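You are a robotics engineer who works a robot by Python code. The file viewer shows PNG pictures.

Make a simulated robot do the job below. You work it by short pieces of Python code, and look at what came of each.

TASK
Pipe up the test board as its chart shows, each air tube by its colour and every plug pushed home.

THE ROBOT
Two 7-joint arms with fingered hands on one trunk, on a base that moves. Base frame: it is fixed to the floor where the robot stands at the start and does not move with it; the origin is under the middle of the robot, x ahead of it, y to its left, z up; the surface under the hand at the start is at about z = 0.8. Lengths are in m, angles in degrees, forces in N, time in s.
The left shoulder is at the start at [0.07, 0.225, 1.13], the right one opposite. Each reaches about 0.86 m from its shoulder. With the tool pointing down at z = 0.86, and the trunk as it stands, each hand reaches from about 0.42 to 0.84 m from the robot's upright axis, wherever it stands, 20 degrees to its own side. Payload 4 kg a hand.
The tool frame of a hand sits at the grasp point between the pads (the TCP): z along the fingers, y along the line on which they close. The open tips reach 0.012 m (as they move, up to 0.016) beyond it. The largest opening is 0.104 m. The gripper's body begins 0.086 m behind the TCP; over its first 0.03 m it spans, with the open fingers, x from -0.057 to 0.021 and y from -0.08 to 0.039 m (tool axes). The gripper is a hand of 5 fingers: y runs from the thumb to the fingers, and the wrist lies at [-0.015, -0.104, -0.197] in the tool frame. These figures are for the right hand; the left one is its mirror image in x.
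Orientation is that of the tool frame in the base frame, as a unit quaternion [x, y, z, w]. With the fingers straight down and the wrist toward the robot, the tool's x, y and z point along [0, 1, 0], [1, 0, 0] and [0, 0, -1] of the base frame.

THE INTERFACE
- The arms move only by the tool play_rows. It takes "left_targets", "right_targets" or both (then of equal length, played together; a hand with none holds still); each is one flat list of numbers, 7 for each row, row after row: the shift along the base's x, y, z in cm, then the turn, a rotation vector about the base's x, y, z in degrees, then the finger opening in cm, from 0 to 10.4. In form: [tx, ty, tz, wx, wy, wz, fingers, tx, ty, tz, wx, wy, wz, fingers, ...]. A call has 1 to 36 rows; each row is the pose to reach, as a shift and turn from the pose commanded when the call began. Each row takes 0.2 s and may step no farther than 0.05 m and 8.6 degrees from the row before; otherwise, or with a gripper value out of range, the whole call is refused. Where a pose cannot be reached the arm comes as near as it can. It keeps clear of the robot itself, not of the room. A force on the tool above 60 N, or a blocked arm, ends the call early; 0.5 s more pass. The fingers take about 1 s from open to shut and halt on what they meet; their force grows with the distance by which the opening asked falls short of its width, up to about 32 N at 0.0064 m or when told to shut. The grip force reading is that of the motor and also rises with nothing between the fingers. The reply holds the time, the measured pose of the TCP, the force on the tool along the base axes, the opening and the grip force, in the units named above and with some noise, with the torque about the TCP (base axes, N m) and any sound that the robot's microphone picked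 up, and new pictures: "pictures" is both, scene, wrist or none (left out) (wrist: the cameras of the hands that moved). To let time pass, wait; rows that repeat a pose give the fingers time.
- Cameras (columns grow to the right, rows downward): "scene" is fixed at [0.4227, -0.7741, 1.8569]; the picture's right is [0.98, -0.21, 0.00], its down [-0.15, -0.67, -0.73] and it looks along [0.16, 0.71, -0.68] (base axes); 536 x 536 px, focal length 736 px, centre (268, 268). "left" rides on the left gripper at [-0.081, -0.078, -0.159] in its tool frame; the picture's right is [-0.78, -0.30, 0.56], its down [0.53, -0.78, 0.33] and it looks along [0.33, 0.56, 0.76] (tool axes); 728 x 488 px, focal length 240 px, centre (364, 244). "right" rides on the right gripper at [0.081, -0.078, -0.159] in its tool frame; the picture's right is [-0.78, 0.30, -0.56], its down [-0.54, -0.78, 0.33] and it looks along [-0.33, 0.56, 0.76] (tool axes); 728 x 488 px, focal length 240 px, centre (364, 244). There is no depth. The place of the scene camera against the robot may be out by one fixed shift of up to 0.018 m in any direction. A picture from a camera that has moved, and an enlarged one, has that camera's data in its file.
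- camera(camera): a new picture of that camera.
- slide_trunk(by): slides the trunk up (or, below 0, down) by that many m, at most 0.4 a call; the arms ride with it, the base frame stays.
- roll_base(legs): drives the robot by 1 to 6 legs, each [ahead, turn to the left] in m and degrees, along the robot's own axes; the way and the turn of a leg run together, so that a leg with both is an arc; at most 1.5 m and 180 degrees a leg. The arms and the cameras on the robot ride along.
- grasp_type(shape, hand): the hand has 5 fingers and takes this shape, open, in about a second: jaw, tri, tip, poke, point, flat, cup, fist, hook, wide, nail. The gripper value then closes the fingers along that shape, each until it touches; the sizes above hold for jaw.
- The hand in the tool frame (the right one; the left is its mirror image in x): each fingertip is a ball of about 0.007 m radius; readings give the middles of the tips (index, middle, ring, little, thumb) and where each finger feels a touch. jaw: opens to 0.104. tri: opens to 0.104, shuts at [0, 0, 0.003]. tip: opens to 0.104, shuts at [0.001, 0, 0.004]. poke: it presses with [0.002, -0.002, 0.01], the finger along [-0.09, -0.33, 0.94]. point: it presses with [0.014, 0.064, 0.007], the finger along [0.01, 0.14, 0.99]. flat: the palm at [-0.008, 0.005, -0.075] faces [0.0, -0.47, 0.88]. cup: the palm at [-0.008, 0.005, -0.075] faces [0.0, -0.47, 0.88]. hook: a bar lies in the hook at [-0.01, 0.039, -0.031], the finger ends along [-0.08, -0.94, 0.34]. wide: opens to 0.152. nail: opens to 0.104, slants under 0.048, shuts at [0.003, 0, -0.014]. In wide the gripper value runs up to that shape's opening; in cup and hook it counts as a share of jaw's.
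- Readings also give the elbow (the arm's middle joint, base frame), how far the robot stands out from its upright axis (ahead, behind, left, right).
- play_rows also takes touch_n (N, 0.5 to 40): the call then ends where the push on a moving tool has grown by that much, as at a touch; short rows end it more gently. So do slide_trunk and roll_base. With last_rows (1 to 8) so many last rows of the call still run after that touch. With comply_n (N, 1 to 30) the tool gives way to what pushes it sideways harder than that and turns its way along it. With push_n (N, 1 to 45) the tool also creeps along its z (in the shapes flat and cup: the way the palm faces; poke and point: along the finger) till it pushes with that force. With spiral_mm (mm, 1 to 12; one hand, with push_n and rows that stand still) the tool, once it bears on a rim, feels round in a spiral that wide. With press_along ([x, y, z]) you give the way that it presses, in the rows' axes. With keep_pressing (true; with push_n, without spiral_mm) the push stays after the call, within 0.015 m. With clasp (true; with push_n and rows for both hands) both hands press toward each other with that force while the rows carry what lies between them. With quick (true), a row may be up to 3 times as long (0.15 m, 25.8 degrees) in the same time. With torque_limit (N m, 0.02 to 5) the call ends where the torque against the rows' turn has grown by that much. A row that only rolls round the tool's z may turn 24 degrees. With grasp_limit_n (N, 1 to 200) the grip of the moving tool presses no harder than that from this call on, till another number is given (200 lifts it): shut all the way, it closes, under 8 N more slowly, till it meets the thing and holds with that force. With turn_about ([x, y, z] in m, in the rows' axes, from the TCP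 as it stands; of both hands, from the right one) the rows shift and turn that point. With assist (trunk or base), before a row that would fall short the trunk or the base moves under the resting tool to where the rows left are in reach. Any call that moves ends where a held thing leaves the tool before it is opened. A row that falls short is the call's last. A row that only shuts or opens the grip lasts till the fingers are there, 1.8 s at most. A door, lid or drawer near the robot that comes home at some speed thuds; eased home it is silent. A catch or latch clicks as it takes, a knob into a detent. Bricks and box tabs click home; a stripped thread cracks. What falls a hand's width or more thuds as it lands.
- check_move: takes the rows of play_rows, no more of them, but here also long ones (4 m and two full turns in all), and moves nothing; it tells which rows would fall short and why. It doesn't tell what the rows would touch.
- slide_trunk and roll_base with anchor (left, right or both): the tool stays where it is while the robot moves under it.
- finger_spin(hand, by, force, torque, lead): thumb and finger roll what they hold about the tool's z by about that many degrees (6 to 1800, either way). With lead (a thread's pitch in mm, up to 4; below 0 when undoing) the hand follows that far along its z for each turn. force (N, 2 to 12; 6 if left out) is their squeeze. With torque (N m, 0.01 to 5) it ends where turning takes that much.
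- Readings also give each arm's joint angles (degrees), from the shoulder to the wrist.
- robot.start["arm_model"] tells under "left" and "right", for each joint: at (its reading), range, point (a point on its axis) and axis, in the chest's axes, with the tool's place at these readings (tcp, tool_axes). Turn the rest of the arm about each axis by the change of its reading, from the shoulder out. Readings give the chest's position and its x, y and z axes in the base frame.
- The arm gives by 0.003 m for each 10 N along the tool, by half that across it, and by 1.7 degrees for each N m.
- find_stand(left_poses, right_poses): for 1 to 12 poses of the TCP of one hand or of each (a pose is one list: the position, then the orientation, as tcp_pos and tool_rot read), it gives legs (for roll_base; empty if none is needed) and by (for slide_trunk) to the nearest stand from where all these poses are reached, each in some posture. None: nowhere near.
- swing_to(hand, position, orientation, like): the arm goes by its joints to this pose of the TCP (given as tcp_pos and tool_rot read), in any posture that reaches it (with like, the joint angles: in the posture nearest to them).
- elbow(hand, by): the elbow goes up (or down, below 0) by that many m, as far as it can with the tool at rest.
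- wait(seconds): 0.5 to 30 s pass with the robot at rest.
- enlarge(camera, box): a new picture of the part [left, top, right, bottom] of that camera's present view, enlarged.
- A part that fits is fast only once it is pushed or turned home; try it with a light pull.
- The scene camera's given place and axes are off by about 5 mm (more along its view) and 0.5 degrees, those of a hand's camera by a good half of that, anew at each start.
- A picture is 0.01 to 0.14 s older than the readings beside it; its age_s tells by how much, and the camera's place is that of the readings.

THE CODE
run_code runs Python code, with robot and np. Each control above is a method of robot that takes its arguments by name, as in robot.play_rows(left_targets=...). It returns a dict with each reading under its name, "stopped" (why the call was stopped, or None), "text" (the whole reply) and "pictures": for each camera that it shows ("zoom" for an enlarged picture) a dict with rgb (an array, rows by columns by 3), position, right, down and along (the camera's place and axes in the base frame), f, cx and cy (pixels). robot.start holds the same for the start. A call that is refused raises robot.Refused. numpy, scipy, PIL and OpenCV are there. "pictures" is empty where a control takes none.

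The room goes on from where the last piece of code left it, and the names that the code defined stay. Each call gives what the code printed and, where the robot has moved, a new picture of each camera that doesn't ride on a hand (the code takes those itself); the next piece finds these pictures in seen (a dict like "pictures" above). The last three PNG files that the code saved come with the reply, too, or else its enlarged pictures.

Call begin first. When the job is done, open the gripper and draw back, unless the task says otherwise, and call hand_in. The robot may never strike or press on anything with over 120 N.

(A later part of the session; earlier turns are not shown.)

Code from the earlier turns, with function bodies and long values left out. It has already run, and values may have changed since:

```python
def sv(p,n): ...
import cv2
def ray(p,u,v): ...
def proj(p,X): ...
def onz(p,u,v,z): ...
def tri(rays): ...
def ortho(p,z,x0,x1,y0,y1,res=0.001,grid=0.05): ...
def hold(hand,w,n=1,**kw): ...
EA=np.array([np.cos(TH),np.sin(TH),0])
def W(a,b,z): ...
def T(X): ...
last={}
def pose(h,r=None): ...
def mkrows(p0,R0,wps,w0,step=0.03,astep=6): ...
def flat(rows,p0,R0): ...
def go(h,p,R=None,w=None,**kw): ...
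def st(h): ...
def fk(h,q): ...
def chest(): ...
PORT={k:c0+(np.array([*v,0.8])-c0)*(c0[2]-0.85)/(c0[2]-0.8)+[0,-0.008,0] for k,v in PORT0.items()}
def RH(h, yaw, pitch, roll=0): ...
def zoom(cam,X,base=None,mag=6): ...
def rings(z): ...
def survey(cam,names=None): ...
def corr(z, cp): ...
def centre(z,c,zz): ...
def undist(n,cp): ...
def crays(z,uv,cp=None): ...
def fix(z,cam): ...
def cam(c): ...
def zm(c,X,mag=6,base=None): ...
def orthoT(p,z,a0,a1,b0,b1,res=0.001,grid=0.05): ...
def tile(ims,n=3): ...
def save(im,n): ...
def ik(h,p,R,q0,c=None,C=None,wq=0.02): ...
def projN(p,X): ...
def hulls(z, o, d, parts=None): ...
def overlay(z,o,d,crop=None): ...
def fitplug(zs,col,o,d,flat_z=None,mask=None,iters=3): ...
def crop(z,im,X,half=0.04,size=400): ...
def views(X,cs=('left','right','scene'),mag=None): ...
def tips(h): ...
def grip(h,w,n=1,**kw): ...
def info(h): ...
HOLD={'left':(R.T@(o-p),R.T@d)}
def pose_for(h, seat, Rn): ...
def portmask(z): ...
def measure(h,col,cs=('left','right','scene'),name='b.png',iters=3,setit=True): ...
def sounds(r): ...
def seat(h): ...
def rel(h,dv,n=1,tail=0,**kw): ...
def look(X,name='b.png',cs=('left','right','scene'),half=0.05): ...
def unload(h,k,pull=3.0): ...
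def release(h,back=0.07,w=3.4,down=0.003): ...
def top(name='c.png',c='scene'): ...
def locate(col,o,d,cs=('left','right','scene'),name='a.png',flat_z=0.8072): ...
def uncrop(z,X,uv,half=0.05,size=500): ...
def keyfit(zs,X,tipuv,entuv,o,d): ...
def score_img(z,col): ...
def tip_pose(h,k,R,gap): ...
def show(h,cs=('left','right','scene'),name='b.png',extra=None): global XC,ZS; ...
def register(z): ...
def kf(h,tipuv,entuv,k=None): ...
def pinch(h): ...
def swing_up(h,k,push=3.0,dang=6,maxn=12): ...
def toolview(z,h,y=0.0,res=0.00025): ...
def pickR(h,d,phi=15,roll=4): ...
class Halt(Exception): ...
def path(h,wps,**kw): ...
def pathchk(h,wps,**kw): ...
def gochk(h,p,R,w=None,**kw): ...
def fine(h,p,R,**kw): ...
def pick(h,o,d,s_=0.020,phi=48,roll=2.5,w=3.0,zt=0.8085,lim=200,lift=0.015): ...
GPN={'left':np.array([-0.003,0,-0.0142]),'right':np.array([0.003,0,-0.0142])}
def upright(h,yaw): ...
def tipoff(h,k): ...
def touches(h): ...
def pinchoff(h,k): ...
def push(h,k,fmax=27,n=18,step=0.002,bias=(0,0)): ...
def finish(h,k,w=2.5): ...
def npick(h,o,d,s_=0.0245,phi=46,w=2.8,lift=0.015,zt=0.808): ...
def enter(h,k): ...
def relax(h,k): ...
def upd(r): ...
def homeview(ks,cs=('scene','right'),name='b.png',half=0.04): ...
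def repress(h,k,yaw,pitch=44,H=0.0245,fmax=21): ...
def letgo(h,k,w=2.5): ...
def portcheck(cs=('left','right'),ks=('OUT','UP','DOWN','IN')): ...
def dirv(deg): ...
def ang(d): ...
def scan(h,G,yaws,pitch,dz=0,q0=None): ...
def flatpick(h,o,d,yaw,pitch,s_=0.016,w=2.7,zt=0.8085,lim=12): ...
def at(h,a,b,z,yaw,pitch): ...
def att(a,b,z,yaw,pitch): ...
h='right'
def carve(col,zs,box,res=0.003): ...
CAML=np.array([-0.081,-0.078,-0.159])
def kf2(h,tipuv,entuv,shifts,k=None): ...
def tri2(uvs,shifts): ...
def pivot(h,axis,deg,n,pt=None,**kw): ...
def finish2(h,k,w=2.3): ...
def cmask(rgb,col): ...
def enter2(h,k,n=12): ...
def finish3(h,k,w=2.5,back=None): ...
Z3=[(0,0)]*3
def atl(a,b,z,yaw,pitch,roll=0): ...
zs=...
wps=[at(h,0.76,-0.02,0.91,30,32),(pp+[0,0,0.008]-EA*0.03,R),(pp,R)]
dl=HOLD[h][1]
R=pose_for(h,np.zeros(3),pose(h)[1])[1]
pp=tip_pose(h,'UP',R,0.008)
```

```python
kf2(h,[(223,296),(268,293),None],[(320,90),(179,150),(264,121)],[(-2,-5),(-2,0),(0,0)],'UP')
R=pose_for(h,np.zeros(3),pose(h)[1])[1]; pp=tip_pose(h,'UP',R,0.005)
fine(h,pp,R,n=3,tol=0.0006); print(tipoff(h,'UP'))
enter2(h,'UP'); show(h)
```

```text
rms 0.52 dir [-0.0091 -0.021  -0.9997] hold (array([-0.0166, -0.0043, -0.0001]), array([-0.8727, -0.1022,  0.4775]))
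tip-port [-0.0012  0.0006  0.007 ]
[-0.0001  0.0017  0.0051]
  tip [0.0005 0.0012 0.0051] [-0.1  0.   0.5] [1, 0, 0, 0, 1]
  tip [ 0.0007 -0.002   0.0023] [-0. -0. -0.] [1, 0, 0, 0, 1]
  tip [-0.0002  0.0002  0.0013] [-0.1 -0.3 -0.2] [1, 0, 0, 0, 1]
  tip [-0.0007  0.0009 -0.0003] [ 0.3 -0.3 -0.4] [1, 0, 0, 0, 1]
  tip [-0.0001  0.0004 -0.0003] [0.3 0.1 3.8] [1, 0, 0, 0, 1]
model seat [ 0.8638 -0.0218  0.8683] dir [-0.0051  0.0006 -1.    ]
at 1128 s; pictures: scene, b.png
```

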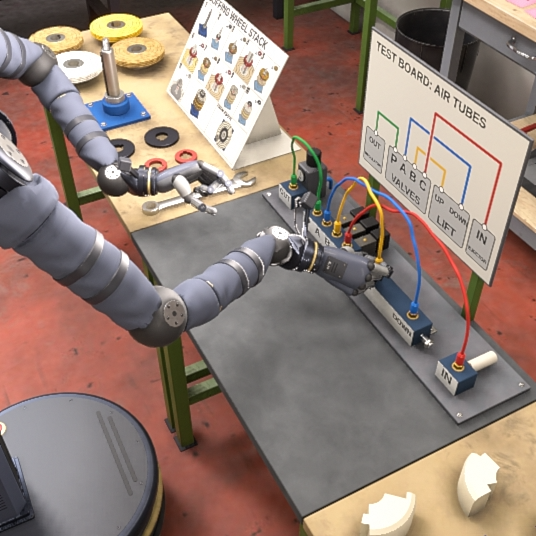

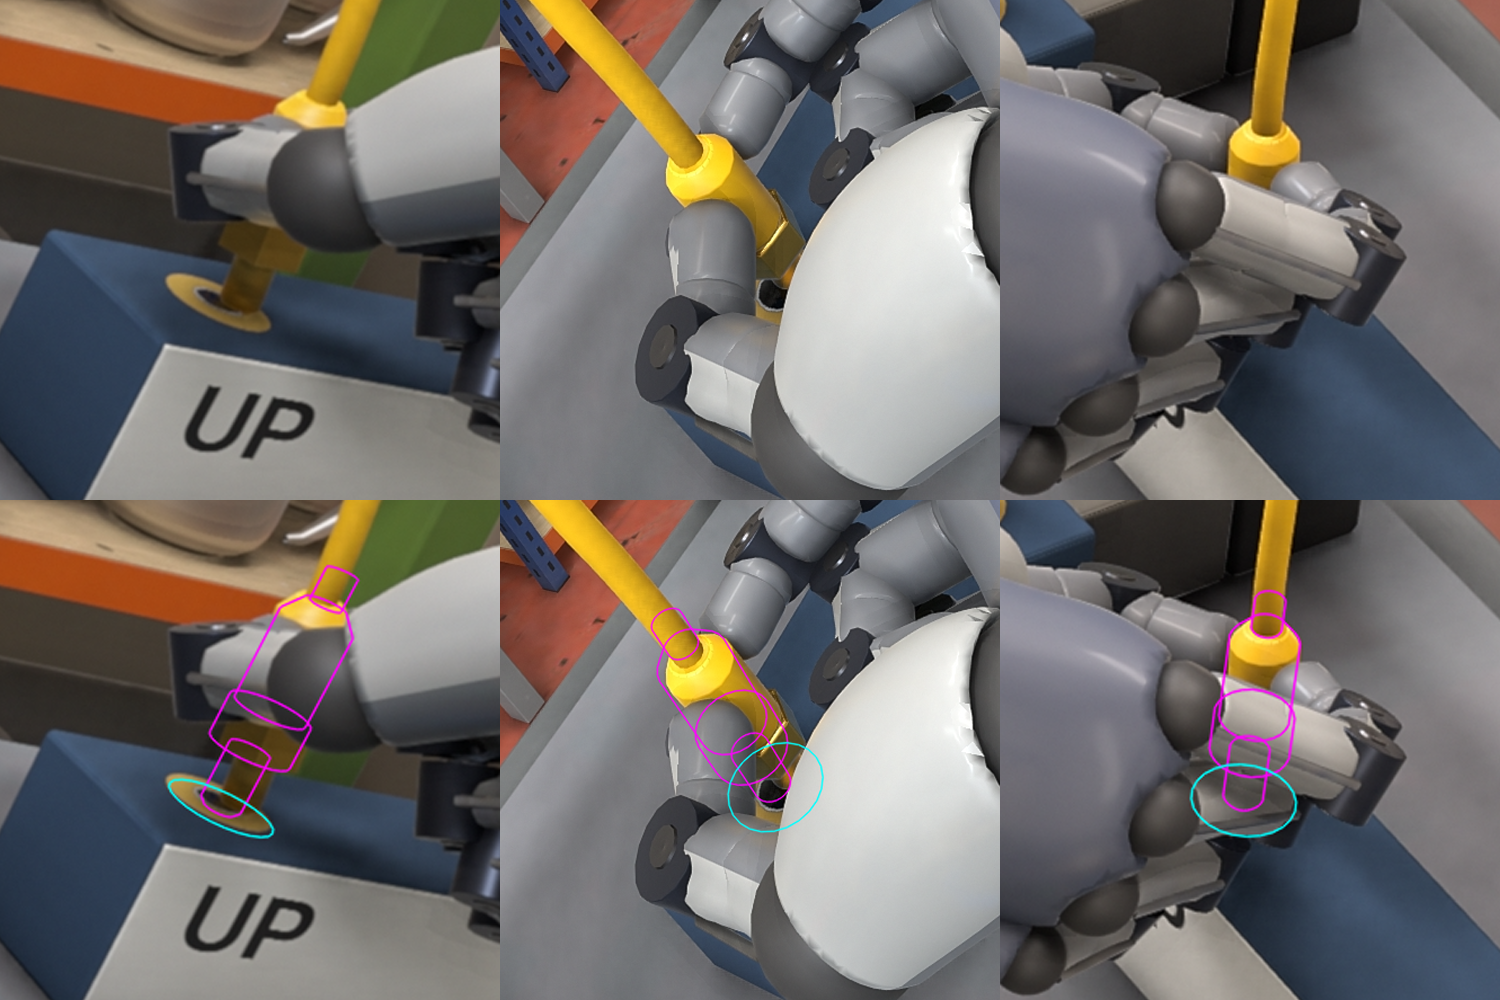

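```python
kf2(h,[(239,306),(293,278),None],[(321,100),(187,155),(266,130)],[(-2,-5),(0,4),(0,0)],'UP')
rel(h,[0,0,0.004],2,1)
R=pose(h)[1]; pp=tip_pose(h,'UP',R,0.003)
fine(h,pp,R,n=3,tol=0.0006); print(tipoff(h,'UP')); info(h); show(h)
```

```text
rms 0.45 dir [-0.0228 -0.1031 -0.9944] hold (array([-0.0184, -0.0015, -0.001 ]), array([-0.8954, -0.0046,  0.4452]))
tip-port [-0.0012 -0.0043 -0.0011]
[-0.002  -0.0022  0.0025]
right w 0.0083 gf 31.7 F [0.0, 0.1, -0.8] mean [0.47, -0.36, 4.0] tips [[0.0042, 0.0099, -0.0134], [0.0027, -0.0137, -0.0136]] touch ['right_touch: [[-0.0007, 0.0053, -0.0094], -, -, -, [0.0024, -0.0091, -0.0109]]']
model seat [ 0.862  -0.0228  0.8709] dir [-0.0257 -0.1046 -0.9942]
at 1131 s; pictures: scene, b.png
```

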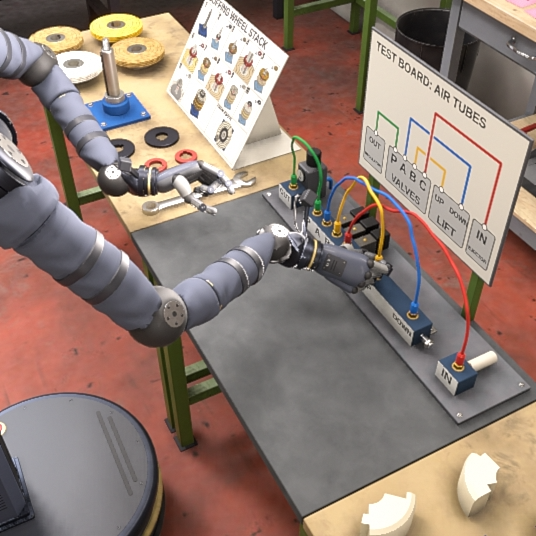

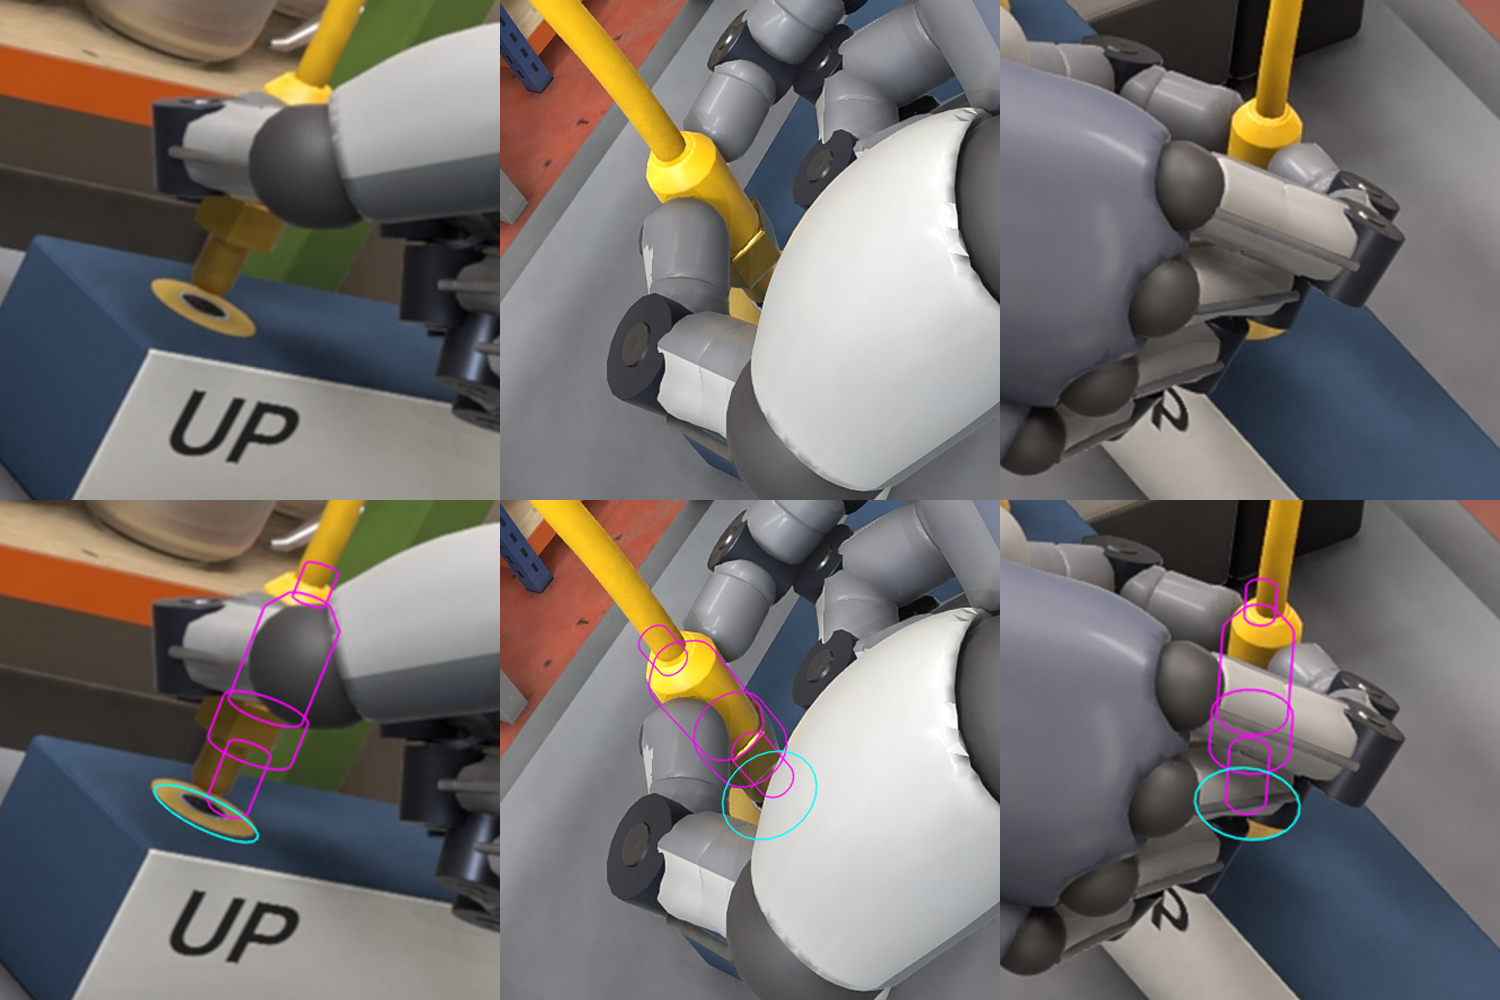

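```python
kf2(h,[(209,283),(266,286),None],[(311,80),(172,152),(272,112)],[(-2,-5),(0,2),(0,0)],'UP')
for i in range(7):
    e=tipoff(h,'UP'); lat=np.clip(-e[:2]*0.4,-0.0006,0.0006)
    r=rel(h,W(lat[0],lat[1],-0.002),2,2); F=T(r[h+'_mean force']); print(tipoff(h,'UP'),F.round(1),touches(h))
    if F[2]>3.0 or tipoff(h,'UP')[2]<-0.006: break
show(h)
```

```text
rms 0.65 dir [ 0.0031 -0.0307 -0.9995] hold (array([-0.0161, -0.0021,  0.0004]), array([-0.8729, -0.0711,  0.4827]))
tip-port [0.0004 0.0001 0.0035]
[0.0019 0.0016 0.0032] [-0.2 -0.  -0.4] [1, 0, 0, 0, 1]
[0.0017 0.0002 0.0004] [ 0.4 -0.6  0.2] [1, 0, 0, 0, 1]
[ 0.0005 -0.0009 -0.0009] [ 0.4 -0.5  0.2] [1, 0, 0, 0, 1]
[ 0.0003 -0.0008 -0.0013] [ 1.  -2.2  2.9] [1, 0, 0, 0, 1]
[ 0.0015 -0.0008 -0.0054] [ 1.1 -2.   4.5] [1, 0, 0, 0, 1]
model seat [ 0.8646 -0.0225  0.8631] dir [ 0.0075 -0.0325 -0.9994]
at 1137 s; pictures: scene, b.png
```

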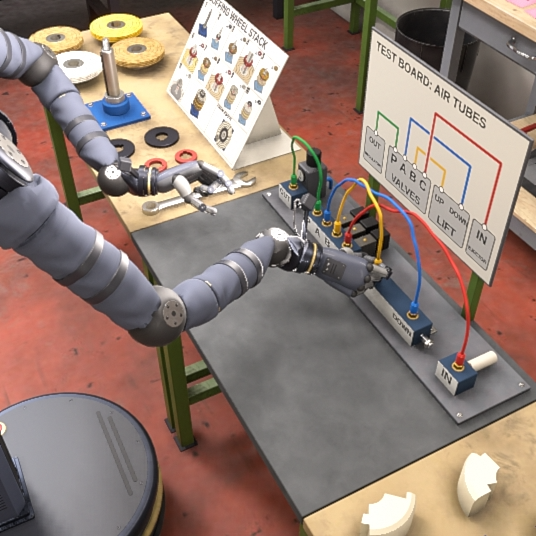

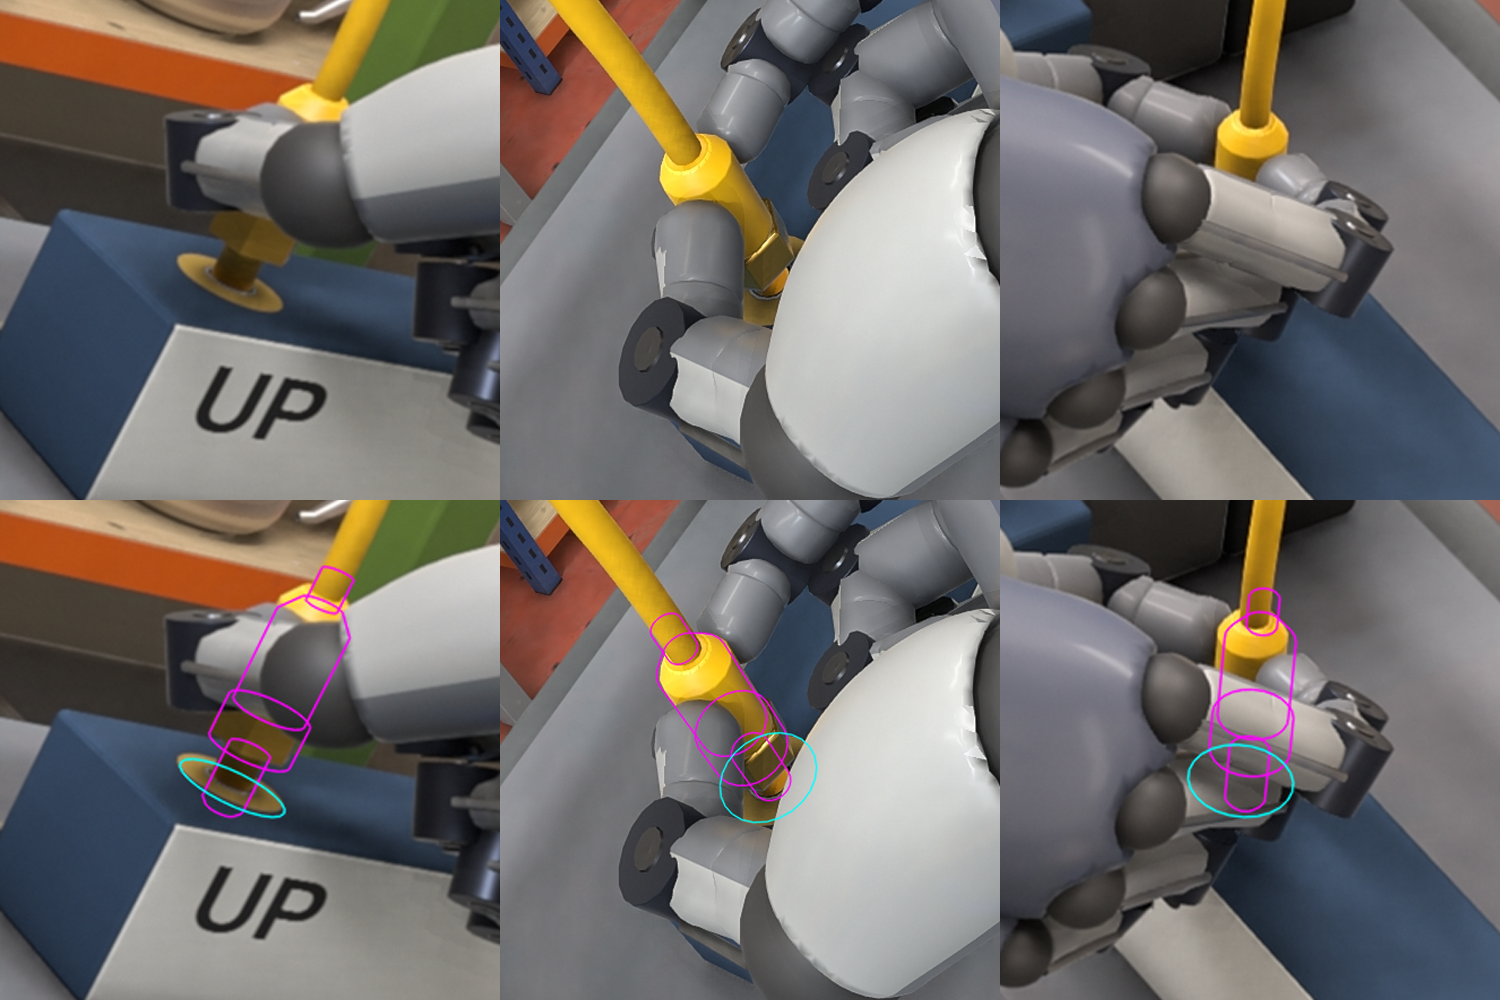

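```python
ok=push(h,'UP',fmax=26,bias=(0.0005,0.0003)); print(ok); info(h); look(PORT['UP']+[0,0,0.015])
```

```text
pinch [0.0001 0.0002 0.0084] F [ 0.9 -2.2  5.7] 31.6 [1, 0, 0, 0, 1]
  pinch [0.0001 0.0019 0.0064] F [ 1.4 -1.8  5.5] 31.8 [1, 0, 0, 0, 1]
  pinch [-0.0003  0.0015  0.0061] F [ 1.4 -1.4  6.4] 32.0 [1, 0, 0, 0, 1]
  pinch [0.0008 0.0004 0.0058] F [ 1.3 -1.6  9. ] 32.1 [1, 0, 0, 0, 1]
  pinch [ 0.0015 -0.0003  0.0038] F [ 1.1 -1.1 12. ] 31.9 [1, 0, 0, 0, 1]
  pinch [-0.0007  0.0004  0.0031] F [ 2.8 -2.6 12.9] 32.3 [1, 0, 0, 0, 1]
  pinch [ 0.0008 -0.0012  0.0034] F [ 0.1 -2.8 14.2] 32.1 [1, 0, 0, 0, 1]
  [t=1144] ['heard: snap']
  SOUND ['heard: snap']
  pinch [ 0.0001  0.0005 -0.0008] F [ 0.8 -3.4 12.3] 32.1 [1, 0, 0, 0, 1]
True
right w 0.0091 gf 32.1 F [2.5, -2.8, 11.5] mean [1.64, -3.09, 12.3] tips [[0.0033, 0.0112, -0.0134], [0.0038, -0.0144, -0.0148]] touch ['right_touch: [[0.0005, 0.0061, -0.0088], -, -, -, [0.0023, -0.0094, -0.0117]]']
at 1144 s; pictures: scene, b.png
```

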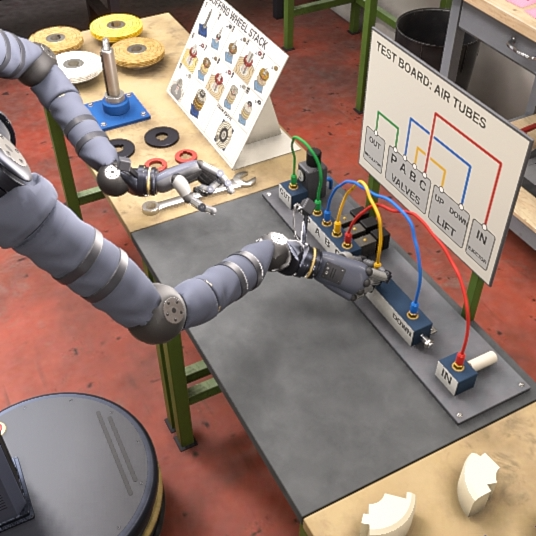

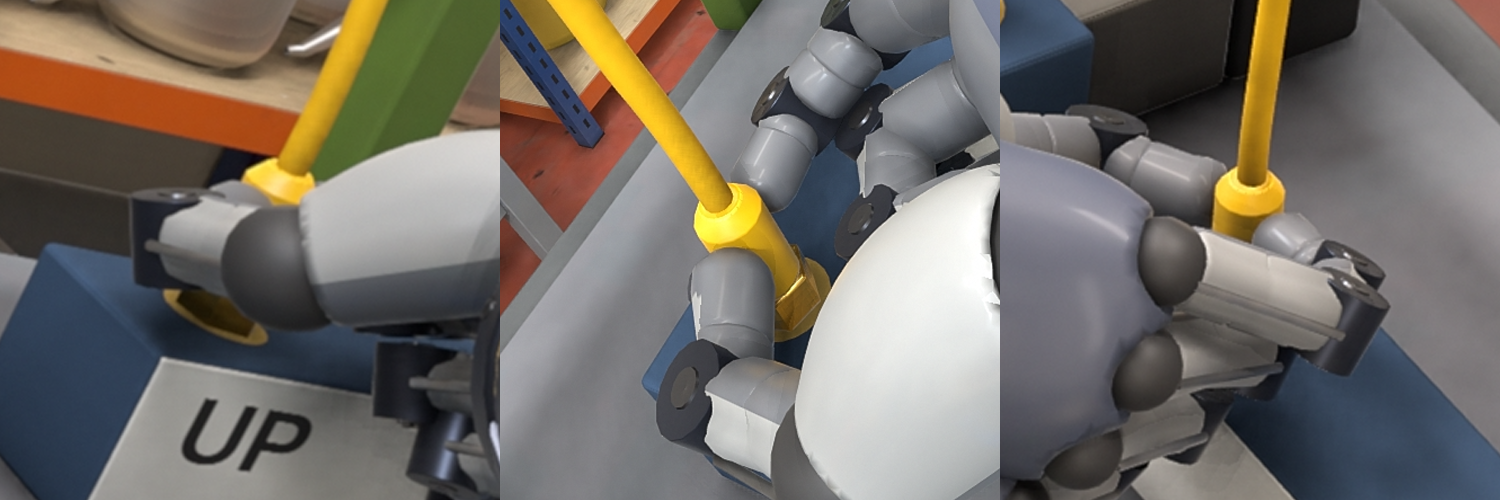

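```python
finish3(h,'UP',back=W(-0.06,-0.02,0.02)); st(h)
pathchk(h,[at(h,0.70,-0.12,0.95,30,42)],step=0.025,astep=6); st(h)
pathchk('left',[(W(0.69,0.20,0.89),RH('left',-55,20,30))],step=0.02); st('left')
homeview(['P','A','B','C','UP','DOWN','IN'],cs=('left',),name='b.png',half=0.03)
save(cam('left')['rgb'],'a.png')
```

```text
relaxed [-0.1 -1.8  1.4] [1, 0, 0, 0, 1]
  pull 0.0003 [-0.4 -0.3 -2.7]
  reseat -0.0004 [ 1.2 -2.1 15.9] [1, 0, 0, 0, 1]
right T [ 0.7813 -0.0458  0.8936] q [18.2, 31.3, -43.5, 90.1, -36.8, -65.2, 155.2] F [0.8, -0.2, -0.8] w 0.0257 gf 0.1 elbow [ 0.3282 -0.1463  1.0163]
off by 0.0025789359827644047 0.18563105721176998
right T [ 0.7075 -0.118   0.9371] q [11.5, 63.0, -38.9, 111.6, -2.5, -51.9, 140.3] F [0.5, 0.0, -0.7] w 0.0257 gf 0.0 elbow [ 0.2677 -0.2711  1.1309]
off by 0.0027913327283386738 0.41170758477983777
left T [0.6886 0.2004 0.8876] q [41.3, 24.5, -99.1, 85.6, 113.7, 58.7, -2.6] F [0.6, -0.2, -0.3] w 0.0411 gf 0.0 elbow [0.4303 0.5826 1.053 ]
at 1162 s; pictures: scene, b.png, a.png
```

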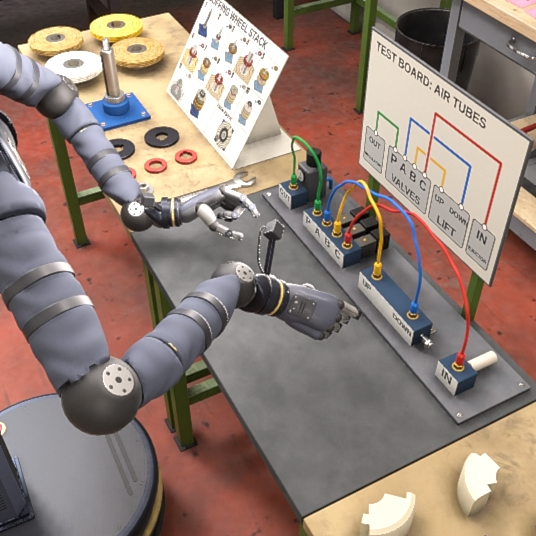

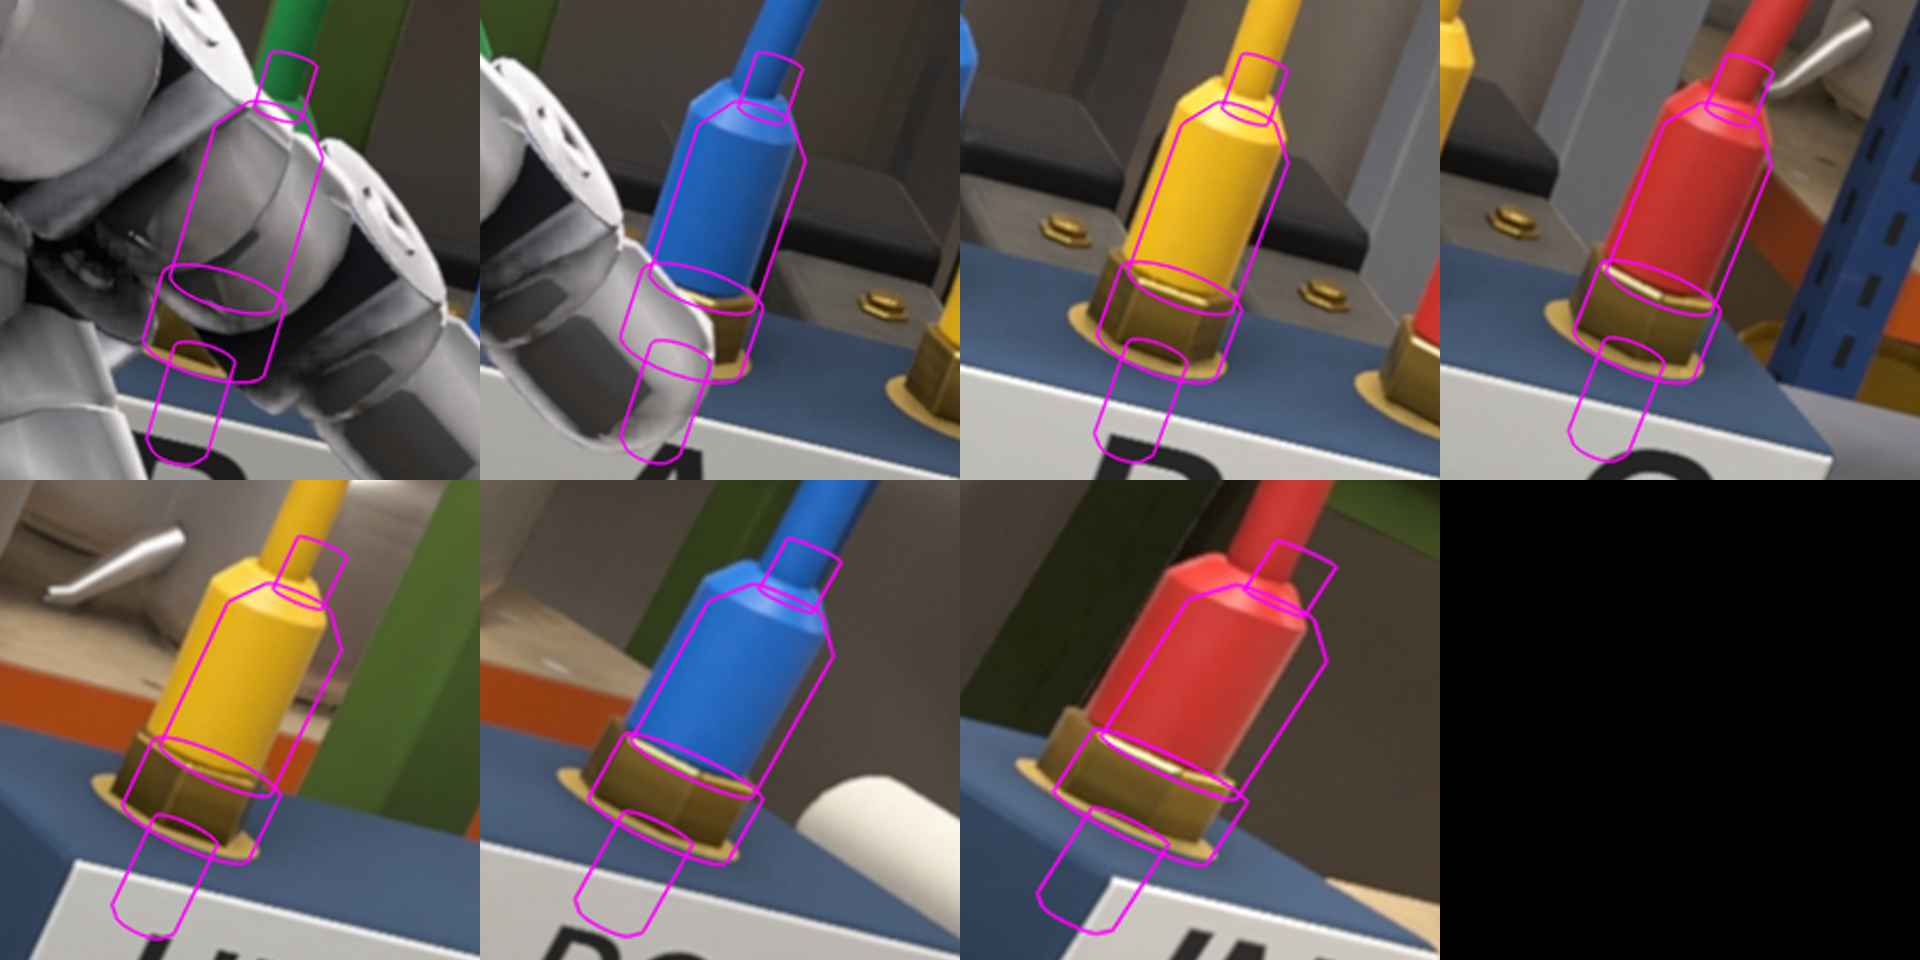

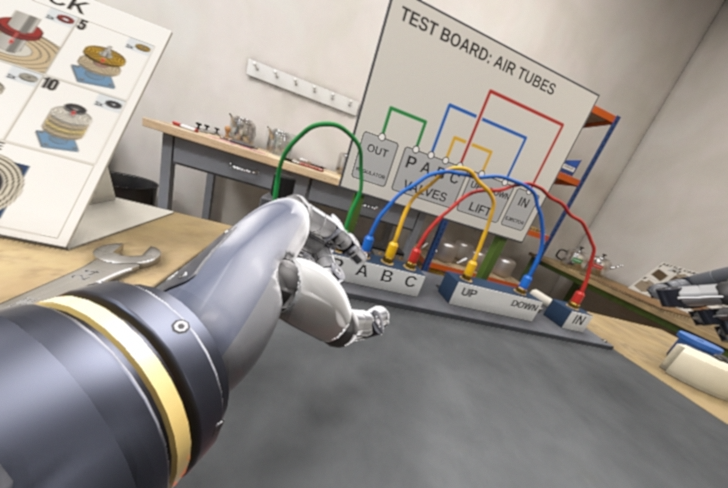

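```python
tg=(W(0.70,0.33,0.875),RH('left',-45,14,42))
print(path('left',[tg],check=True)[:400])
R_=tg[1]; print('cam',T(tg[0]+R_@CAML),'wrist',T(tg[0]+R_@np.array([0.015,-0.104,-0.197])))
pathchk('left',[tg],step=0.02,astep=4); st('left')
ims=[]
for k in ['OUT','P','A','B','C','UP','DOWN','IN']:
    X=PORT[k]+[0,0,0.016]; z=zm('left',X,6)
    if z is not None: ims.append(crop(z,z['rgb'],X,0.026,480))
save(tile(ims,4),'b.png'); save(cam('left')['rgb'],'a.png')
```

```text
every row is in reach
left fingertips at the last pose, as now bent (base frame): [[0.609, 0.512, 0.893], [0.552, 0.526, 0.88], [0.546, 0.538, 0.867], [0.542, 0.548, 0.859], [0.579, 0.482, 0.857]]
cam [0.513  0.3584 0.9212] wrist [0.5035 0.4314 0.8443]
off by 0.0020868159962285572 0.4192741132673099
left T [0.7012 0.3285 0.8758] q [38.5, 33.7, -100.7, 78.6, 97.9, 69.8, 9.9] F [0.6, 0.4, -0.4] w 0.0411 gf 0.1 elbow [0.4063 0.6324 1.0585]
at 1164 s; pictures: scene, b.png, a.png
```

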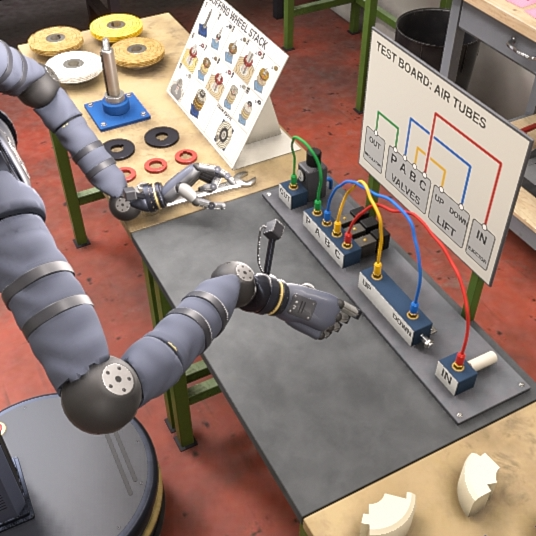

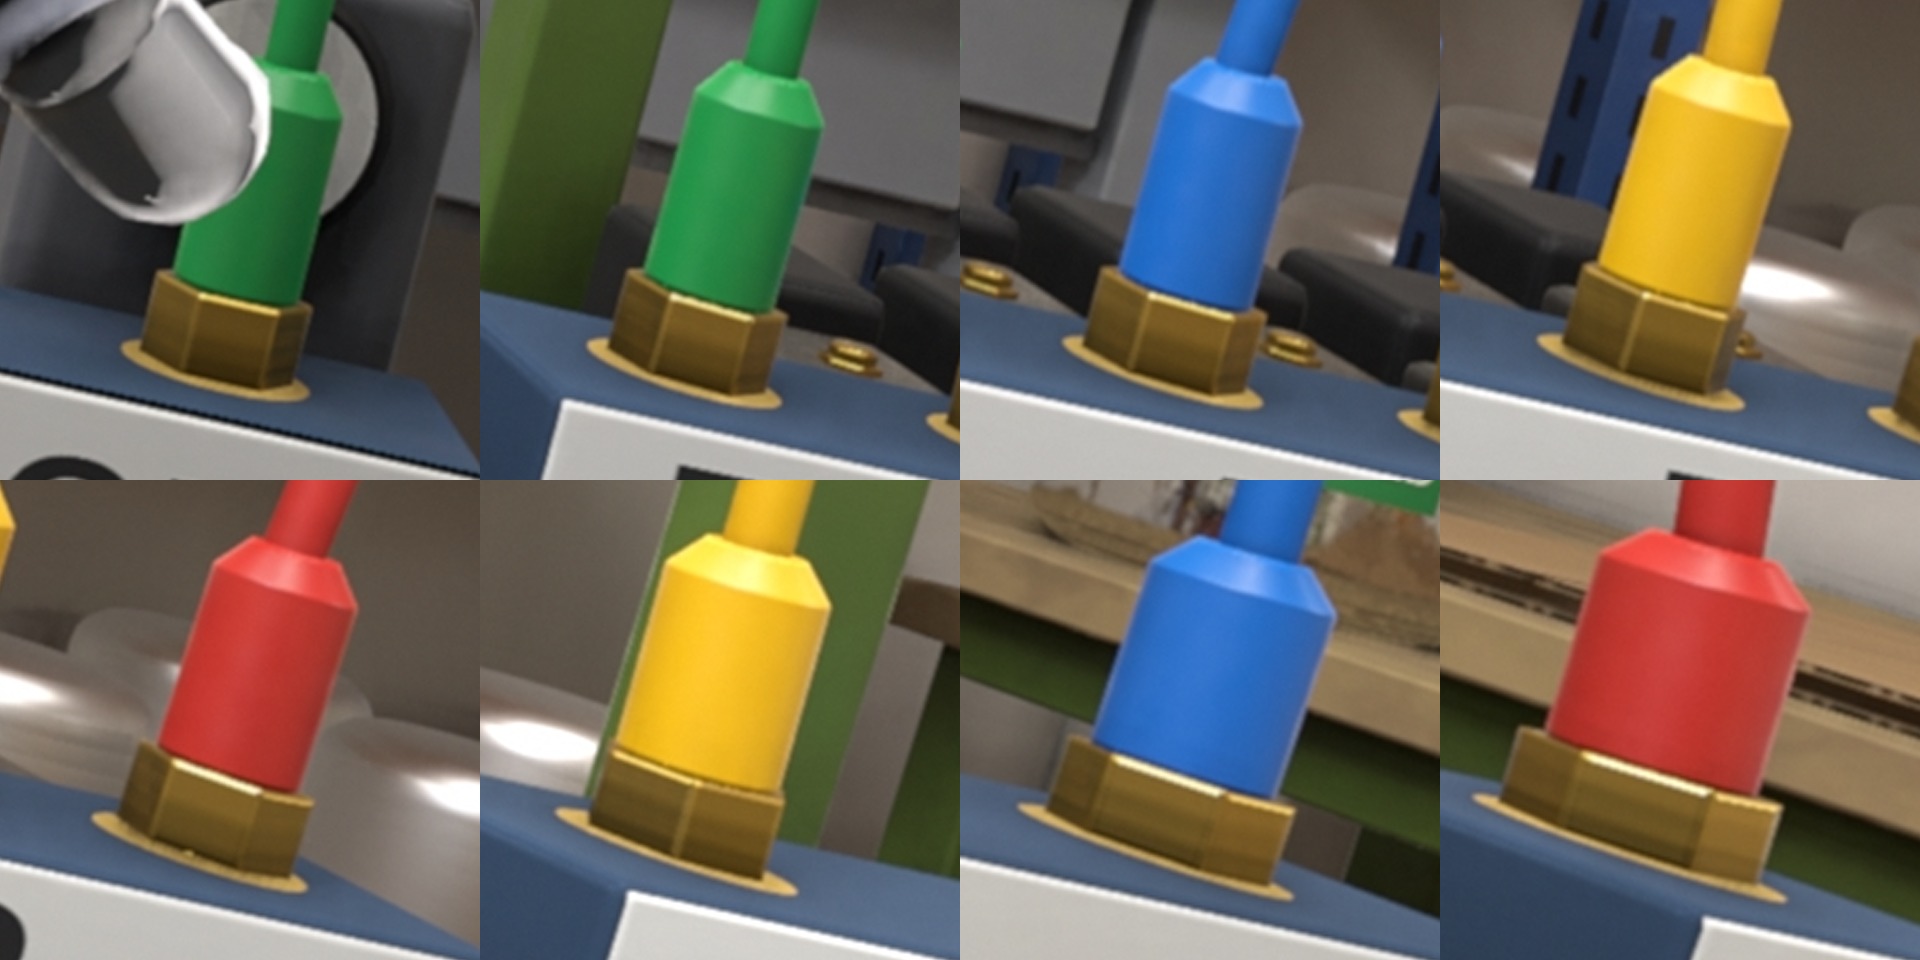

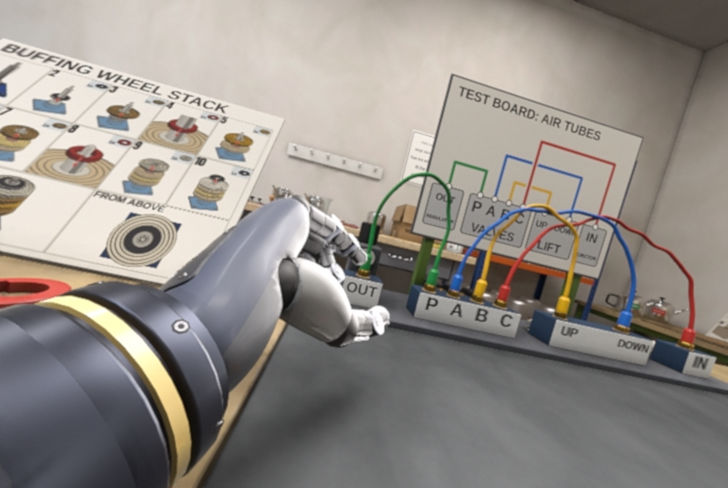

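```python
r=rel('left',[0,0,0.12],6,1); st('left')
pathchk('left',[(W(0.63,0.42,1.04),RH('left',-60,28,22))],step=0.03,astep=6); st('left')
pathchk(h,[at(h,0.62,-0.15,1.0,55,60)],step=0.03,astep=6); st(h)
grip('left',8.0,4); grip('right',8.0,4)
upd(robot.wait(seconds=5)); print(sounds(last))
now=cam('scene')['rgb']; s0=robot.start['pictures']['scene']['rgb']
save(tile([cv2.resize(s0,None,fx=1.6,fy=1.6),cv2.resize(now,None,fx=1.6,fy=1.6)]),'a.png')
save(robot.enlarge(camera='scene',box=[250,20,536,420])['pictures']['zoom']['rgb'],'b.png')
save(zm('left',W(0.9,0.03,1.0),1.5),'c.png')
```

```text
left T [0.6993 0.3295 0.9994] q [46.9, 45.5, -98.1, 105.2, 109.1, 65.4, -6.6] F [-0.8, 0.3, -0.2] w 0.041 gf 0.1 elbow [0.4144 0.6875 1.1162]
off by 0.004110748677781811 0.2913428734727584
left T [0.6268 0.4185 1.0379] q [54.4, 76.6, -97.9, 129.9, 127.6, 38.8, -5.6] F [0.1, 0.8, 0.9] w 0.041 gf 0.1 elbow [0.3103 0.7818 1.2297]
off by 0.0027442645376059937 0.3429868361773286
right T [ 0.6207 -0.1462  0.9882] q [10.3, 94.2, -40.7, 122.9, 25.0, -32.7, 116.3] F [0.5, -0.1, 0.3] w 0.0257 gf 0.1 elbow [ 0.2352 -0.3124  1.2989]
[]
at 1177 s; pictures: scene, a.png, b.png, c.png
```

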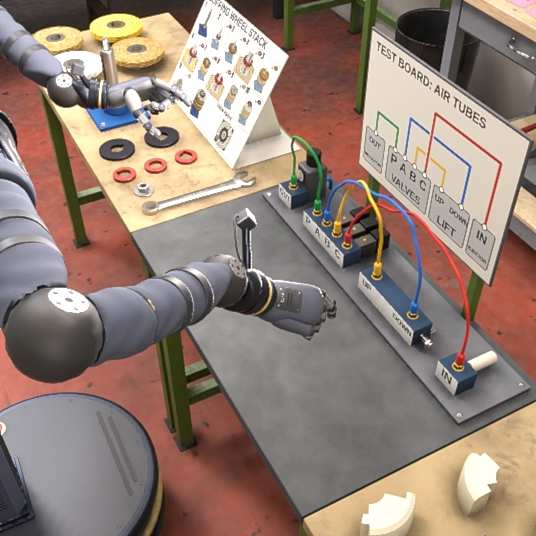

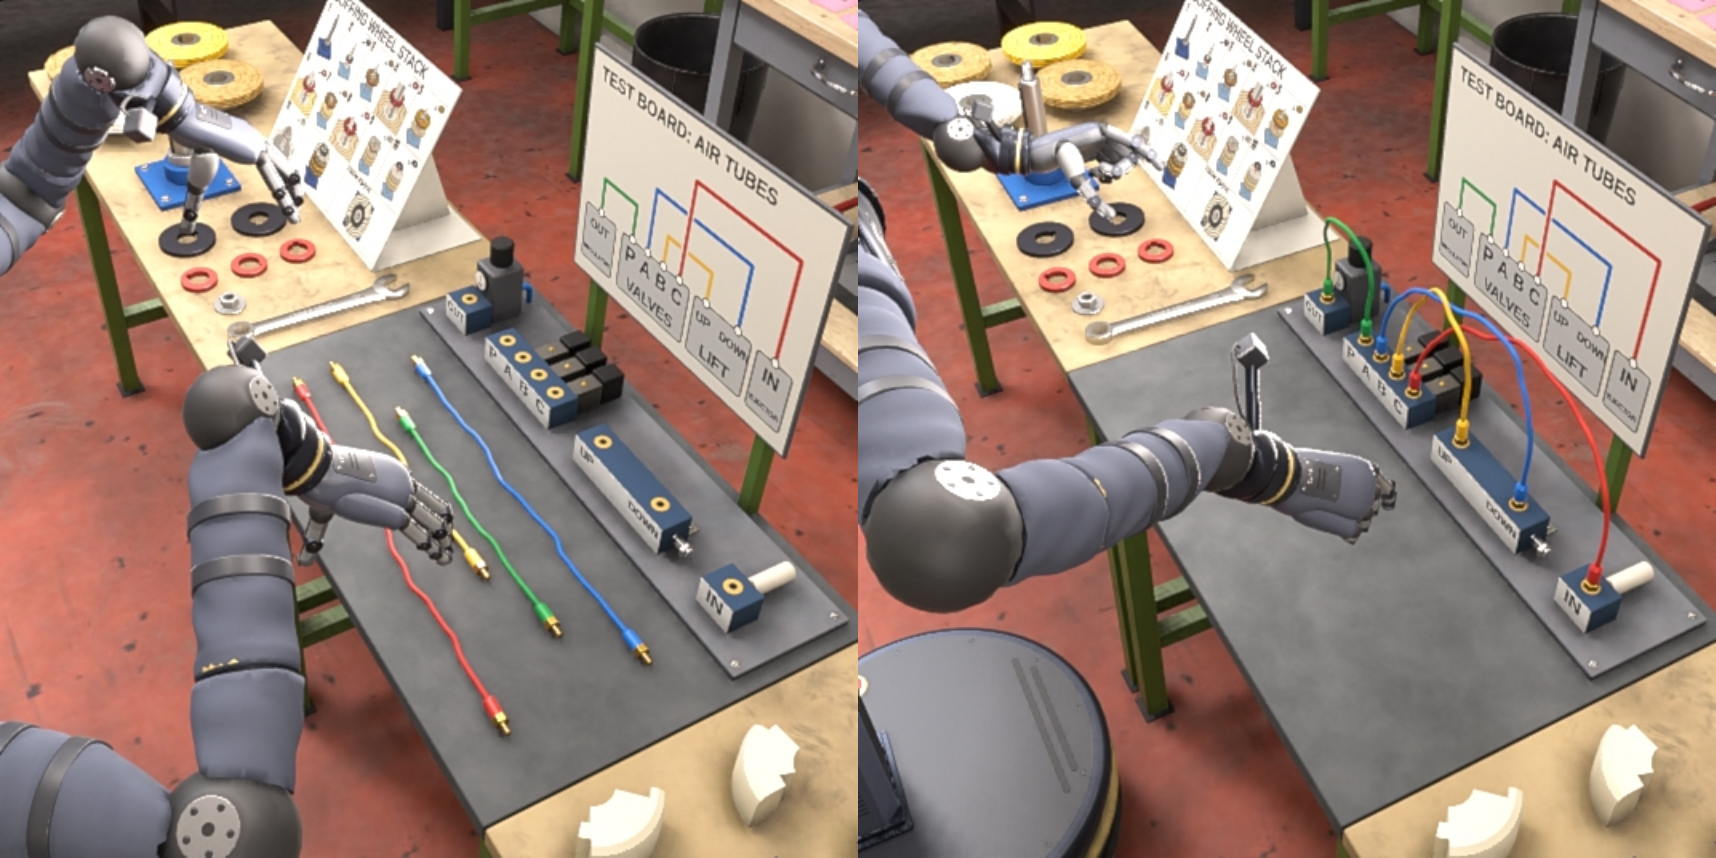

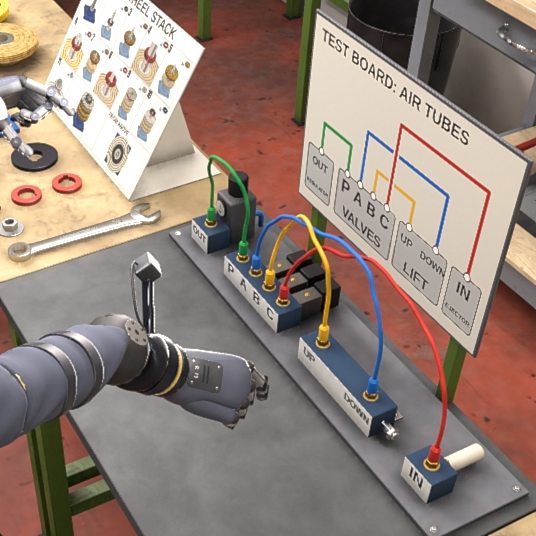

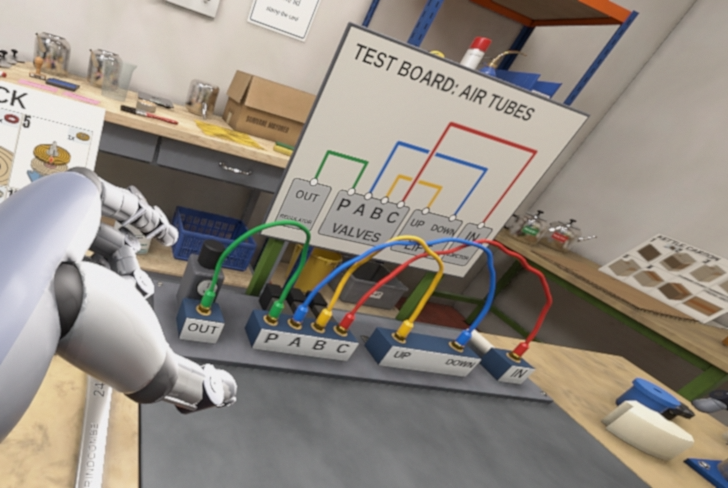

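Request:
hand_in()

```text
Handed in.
```

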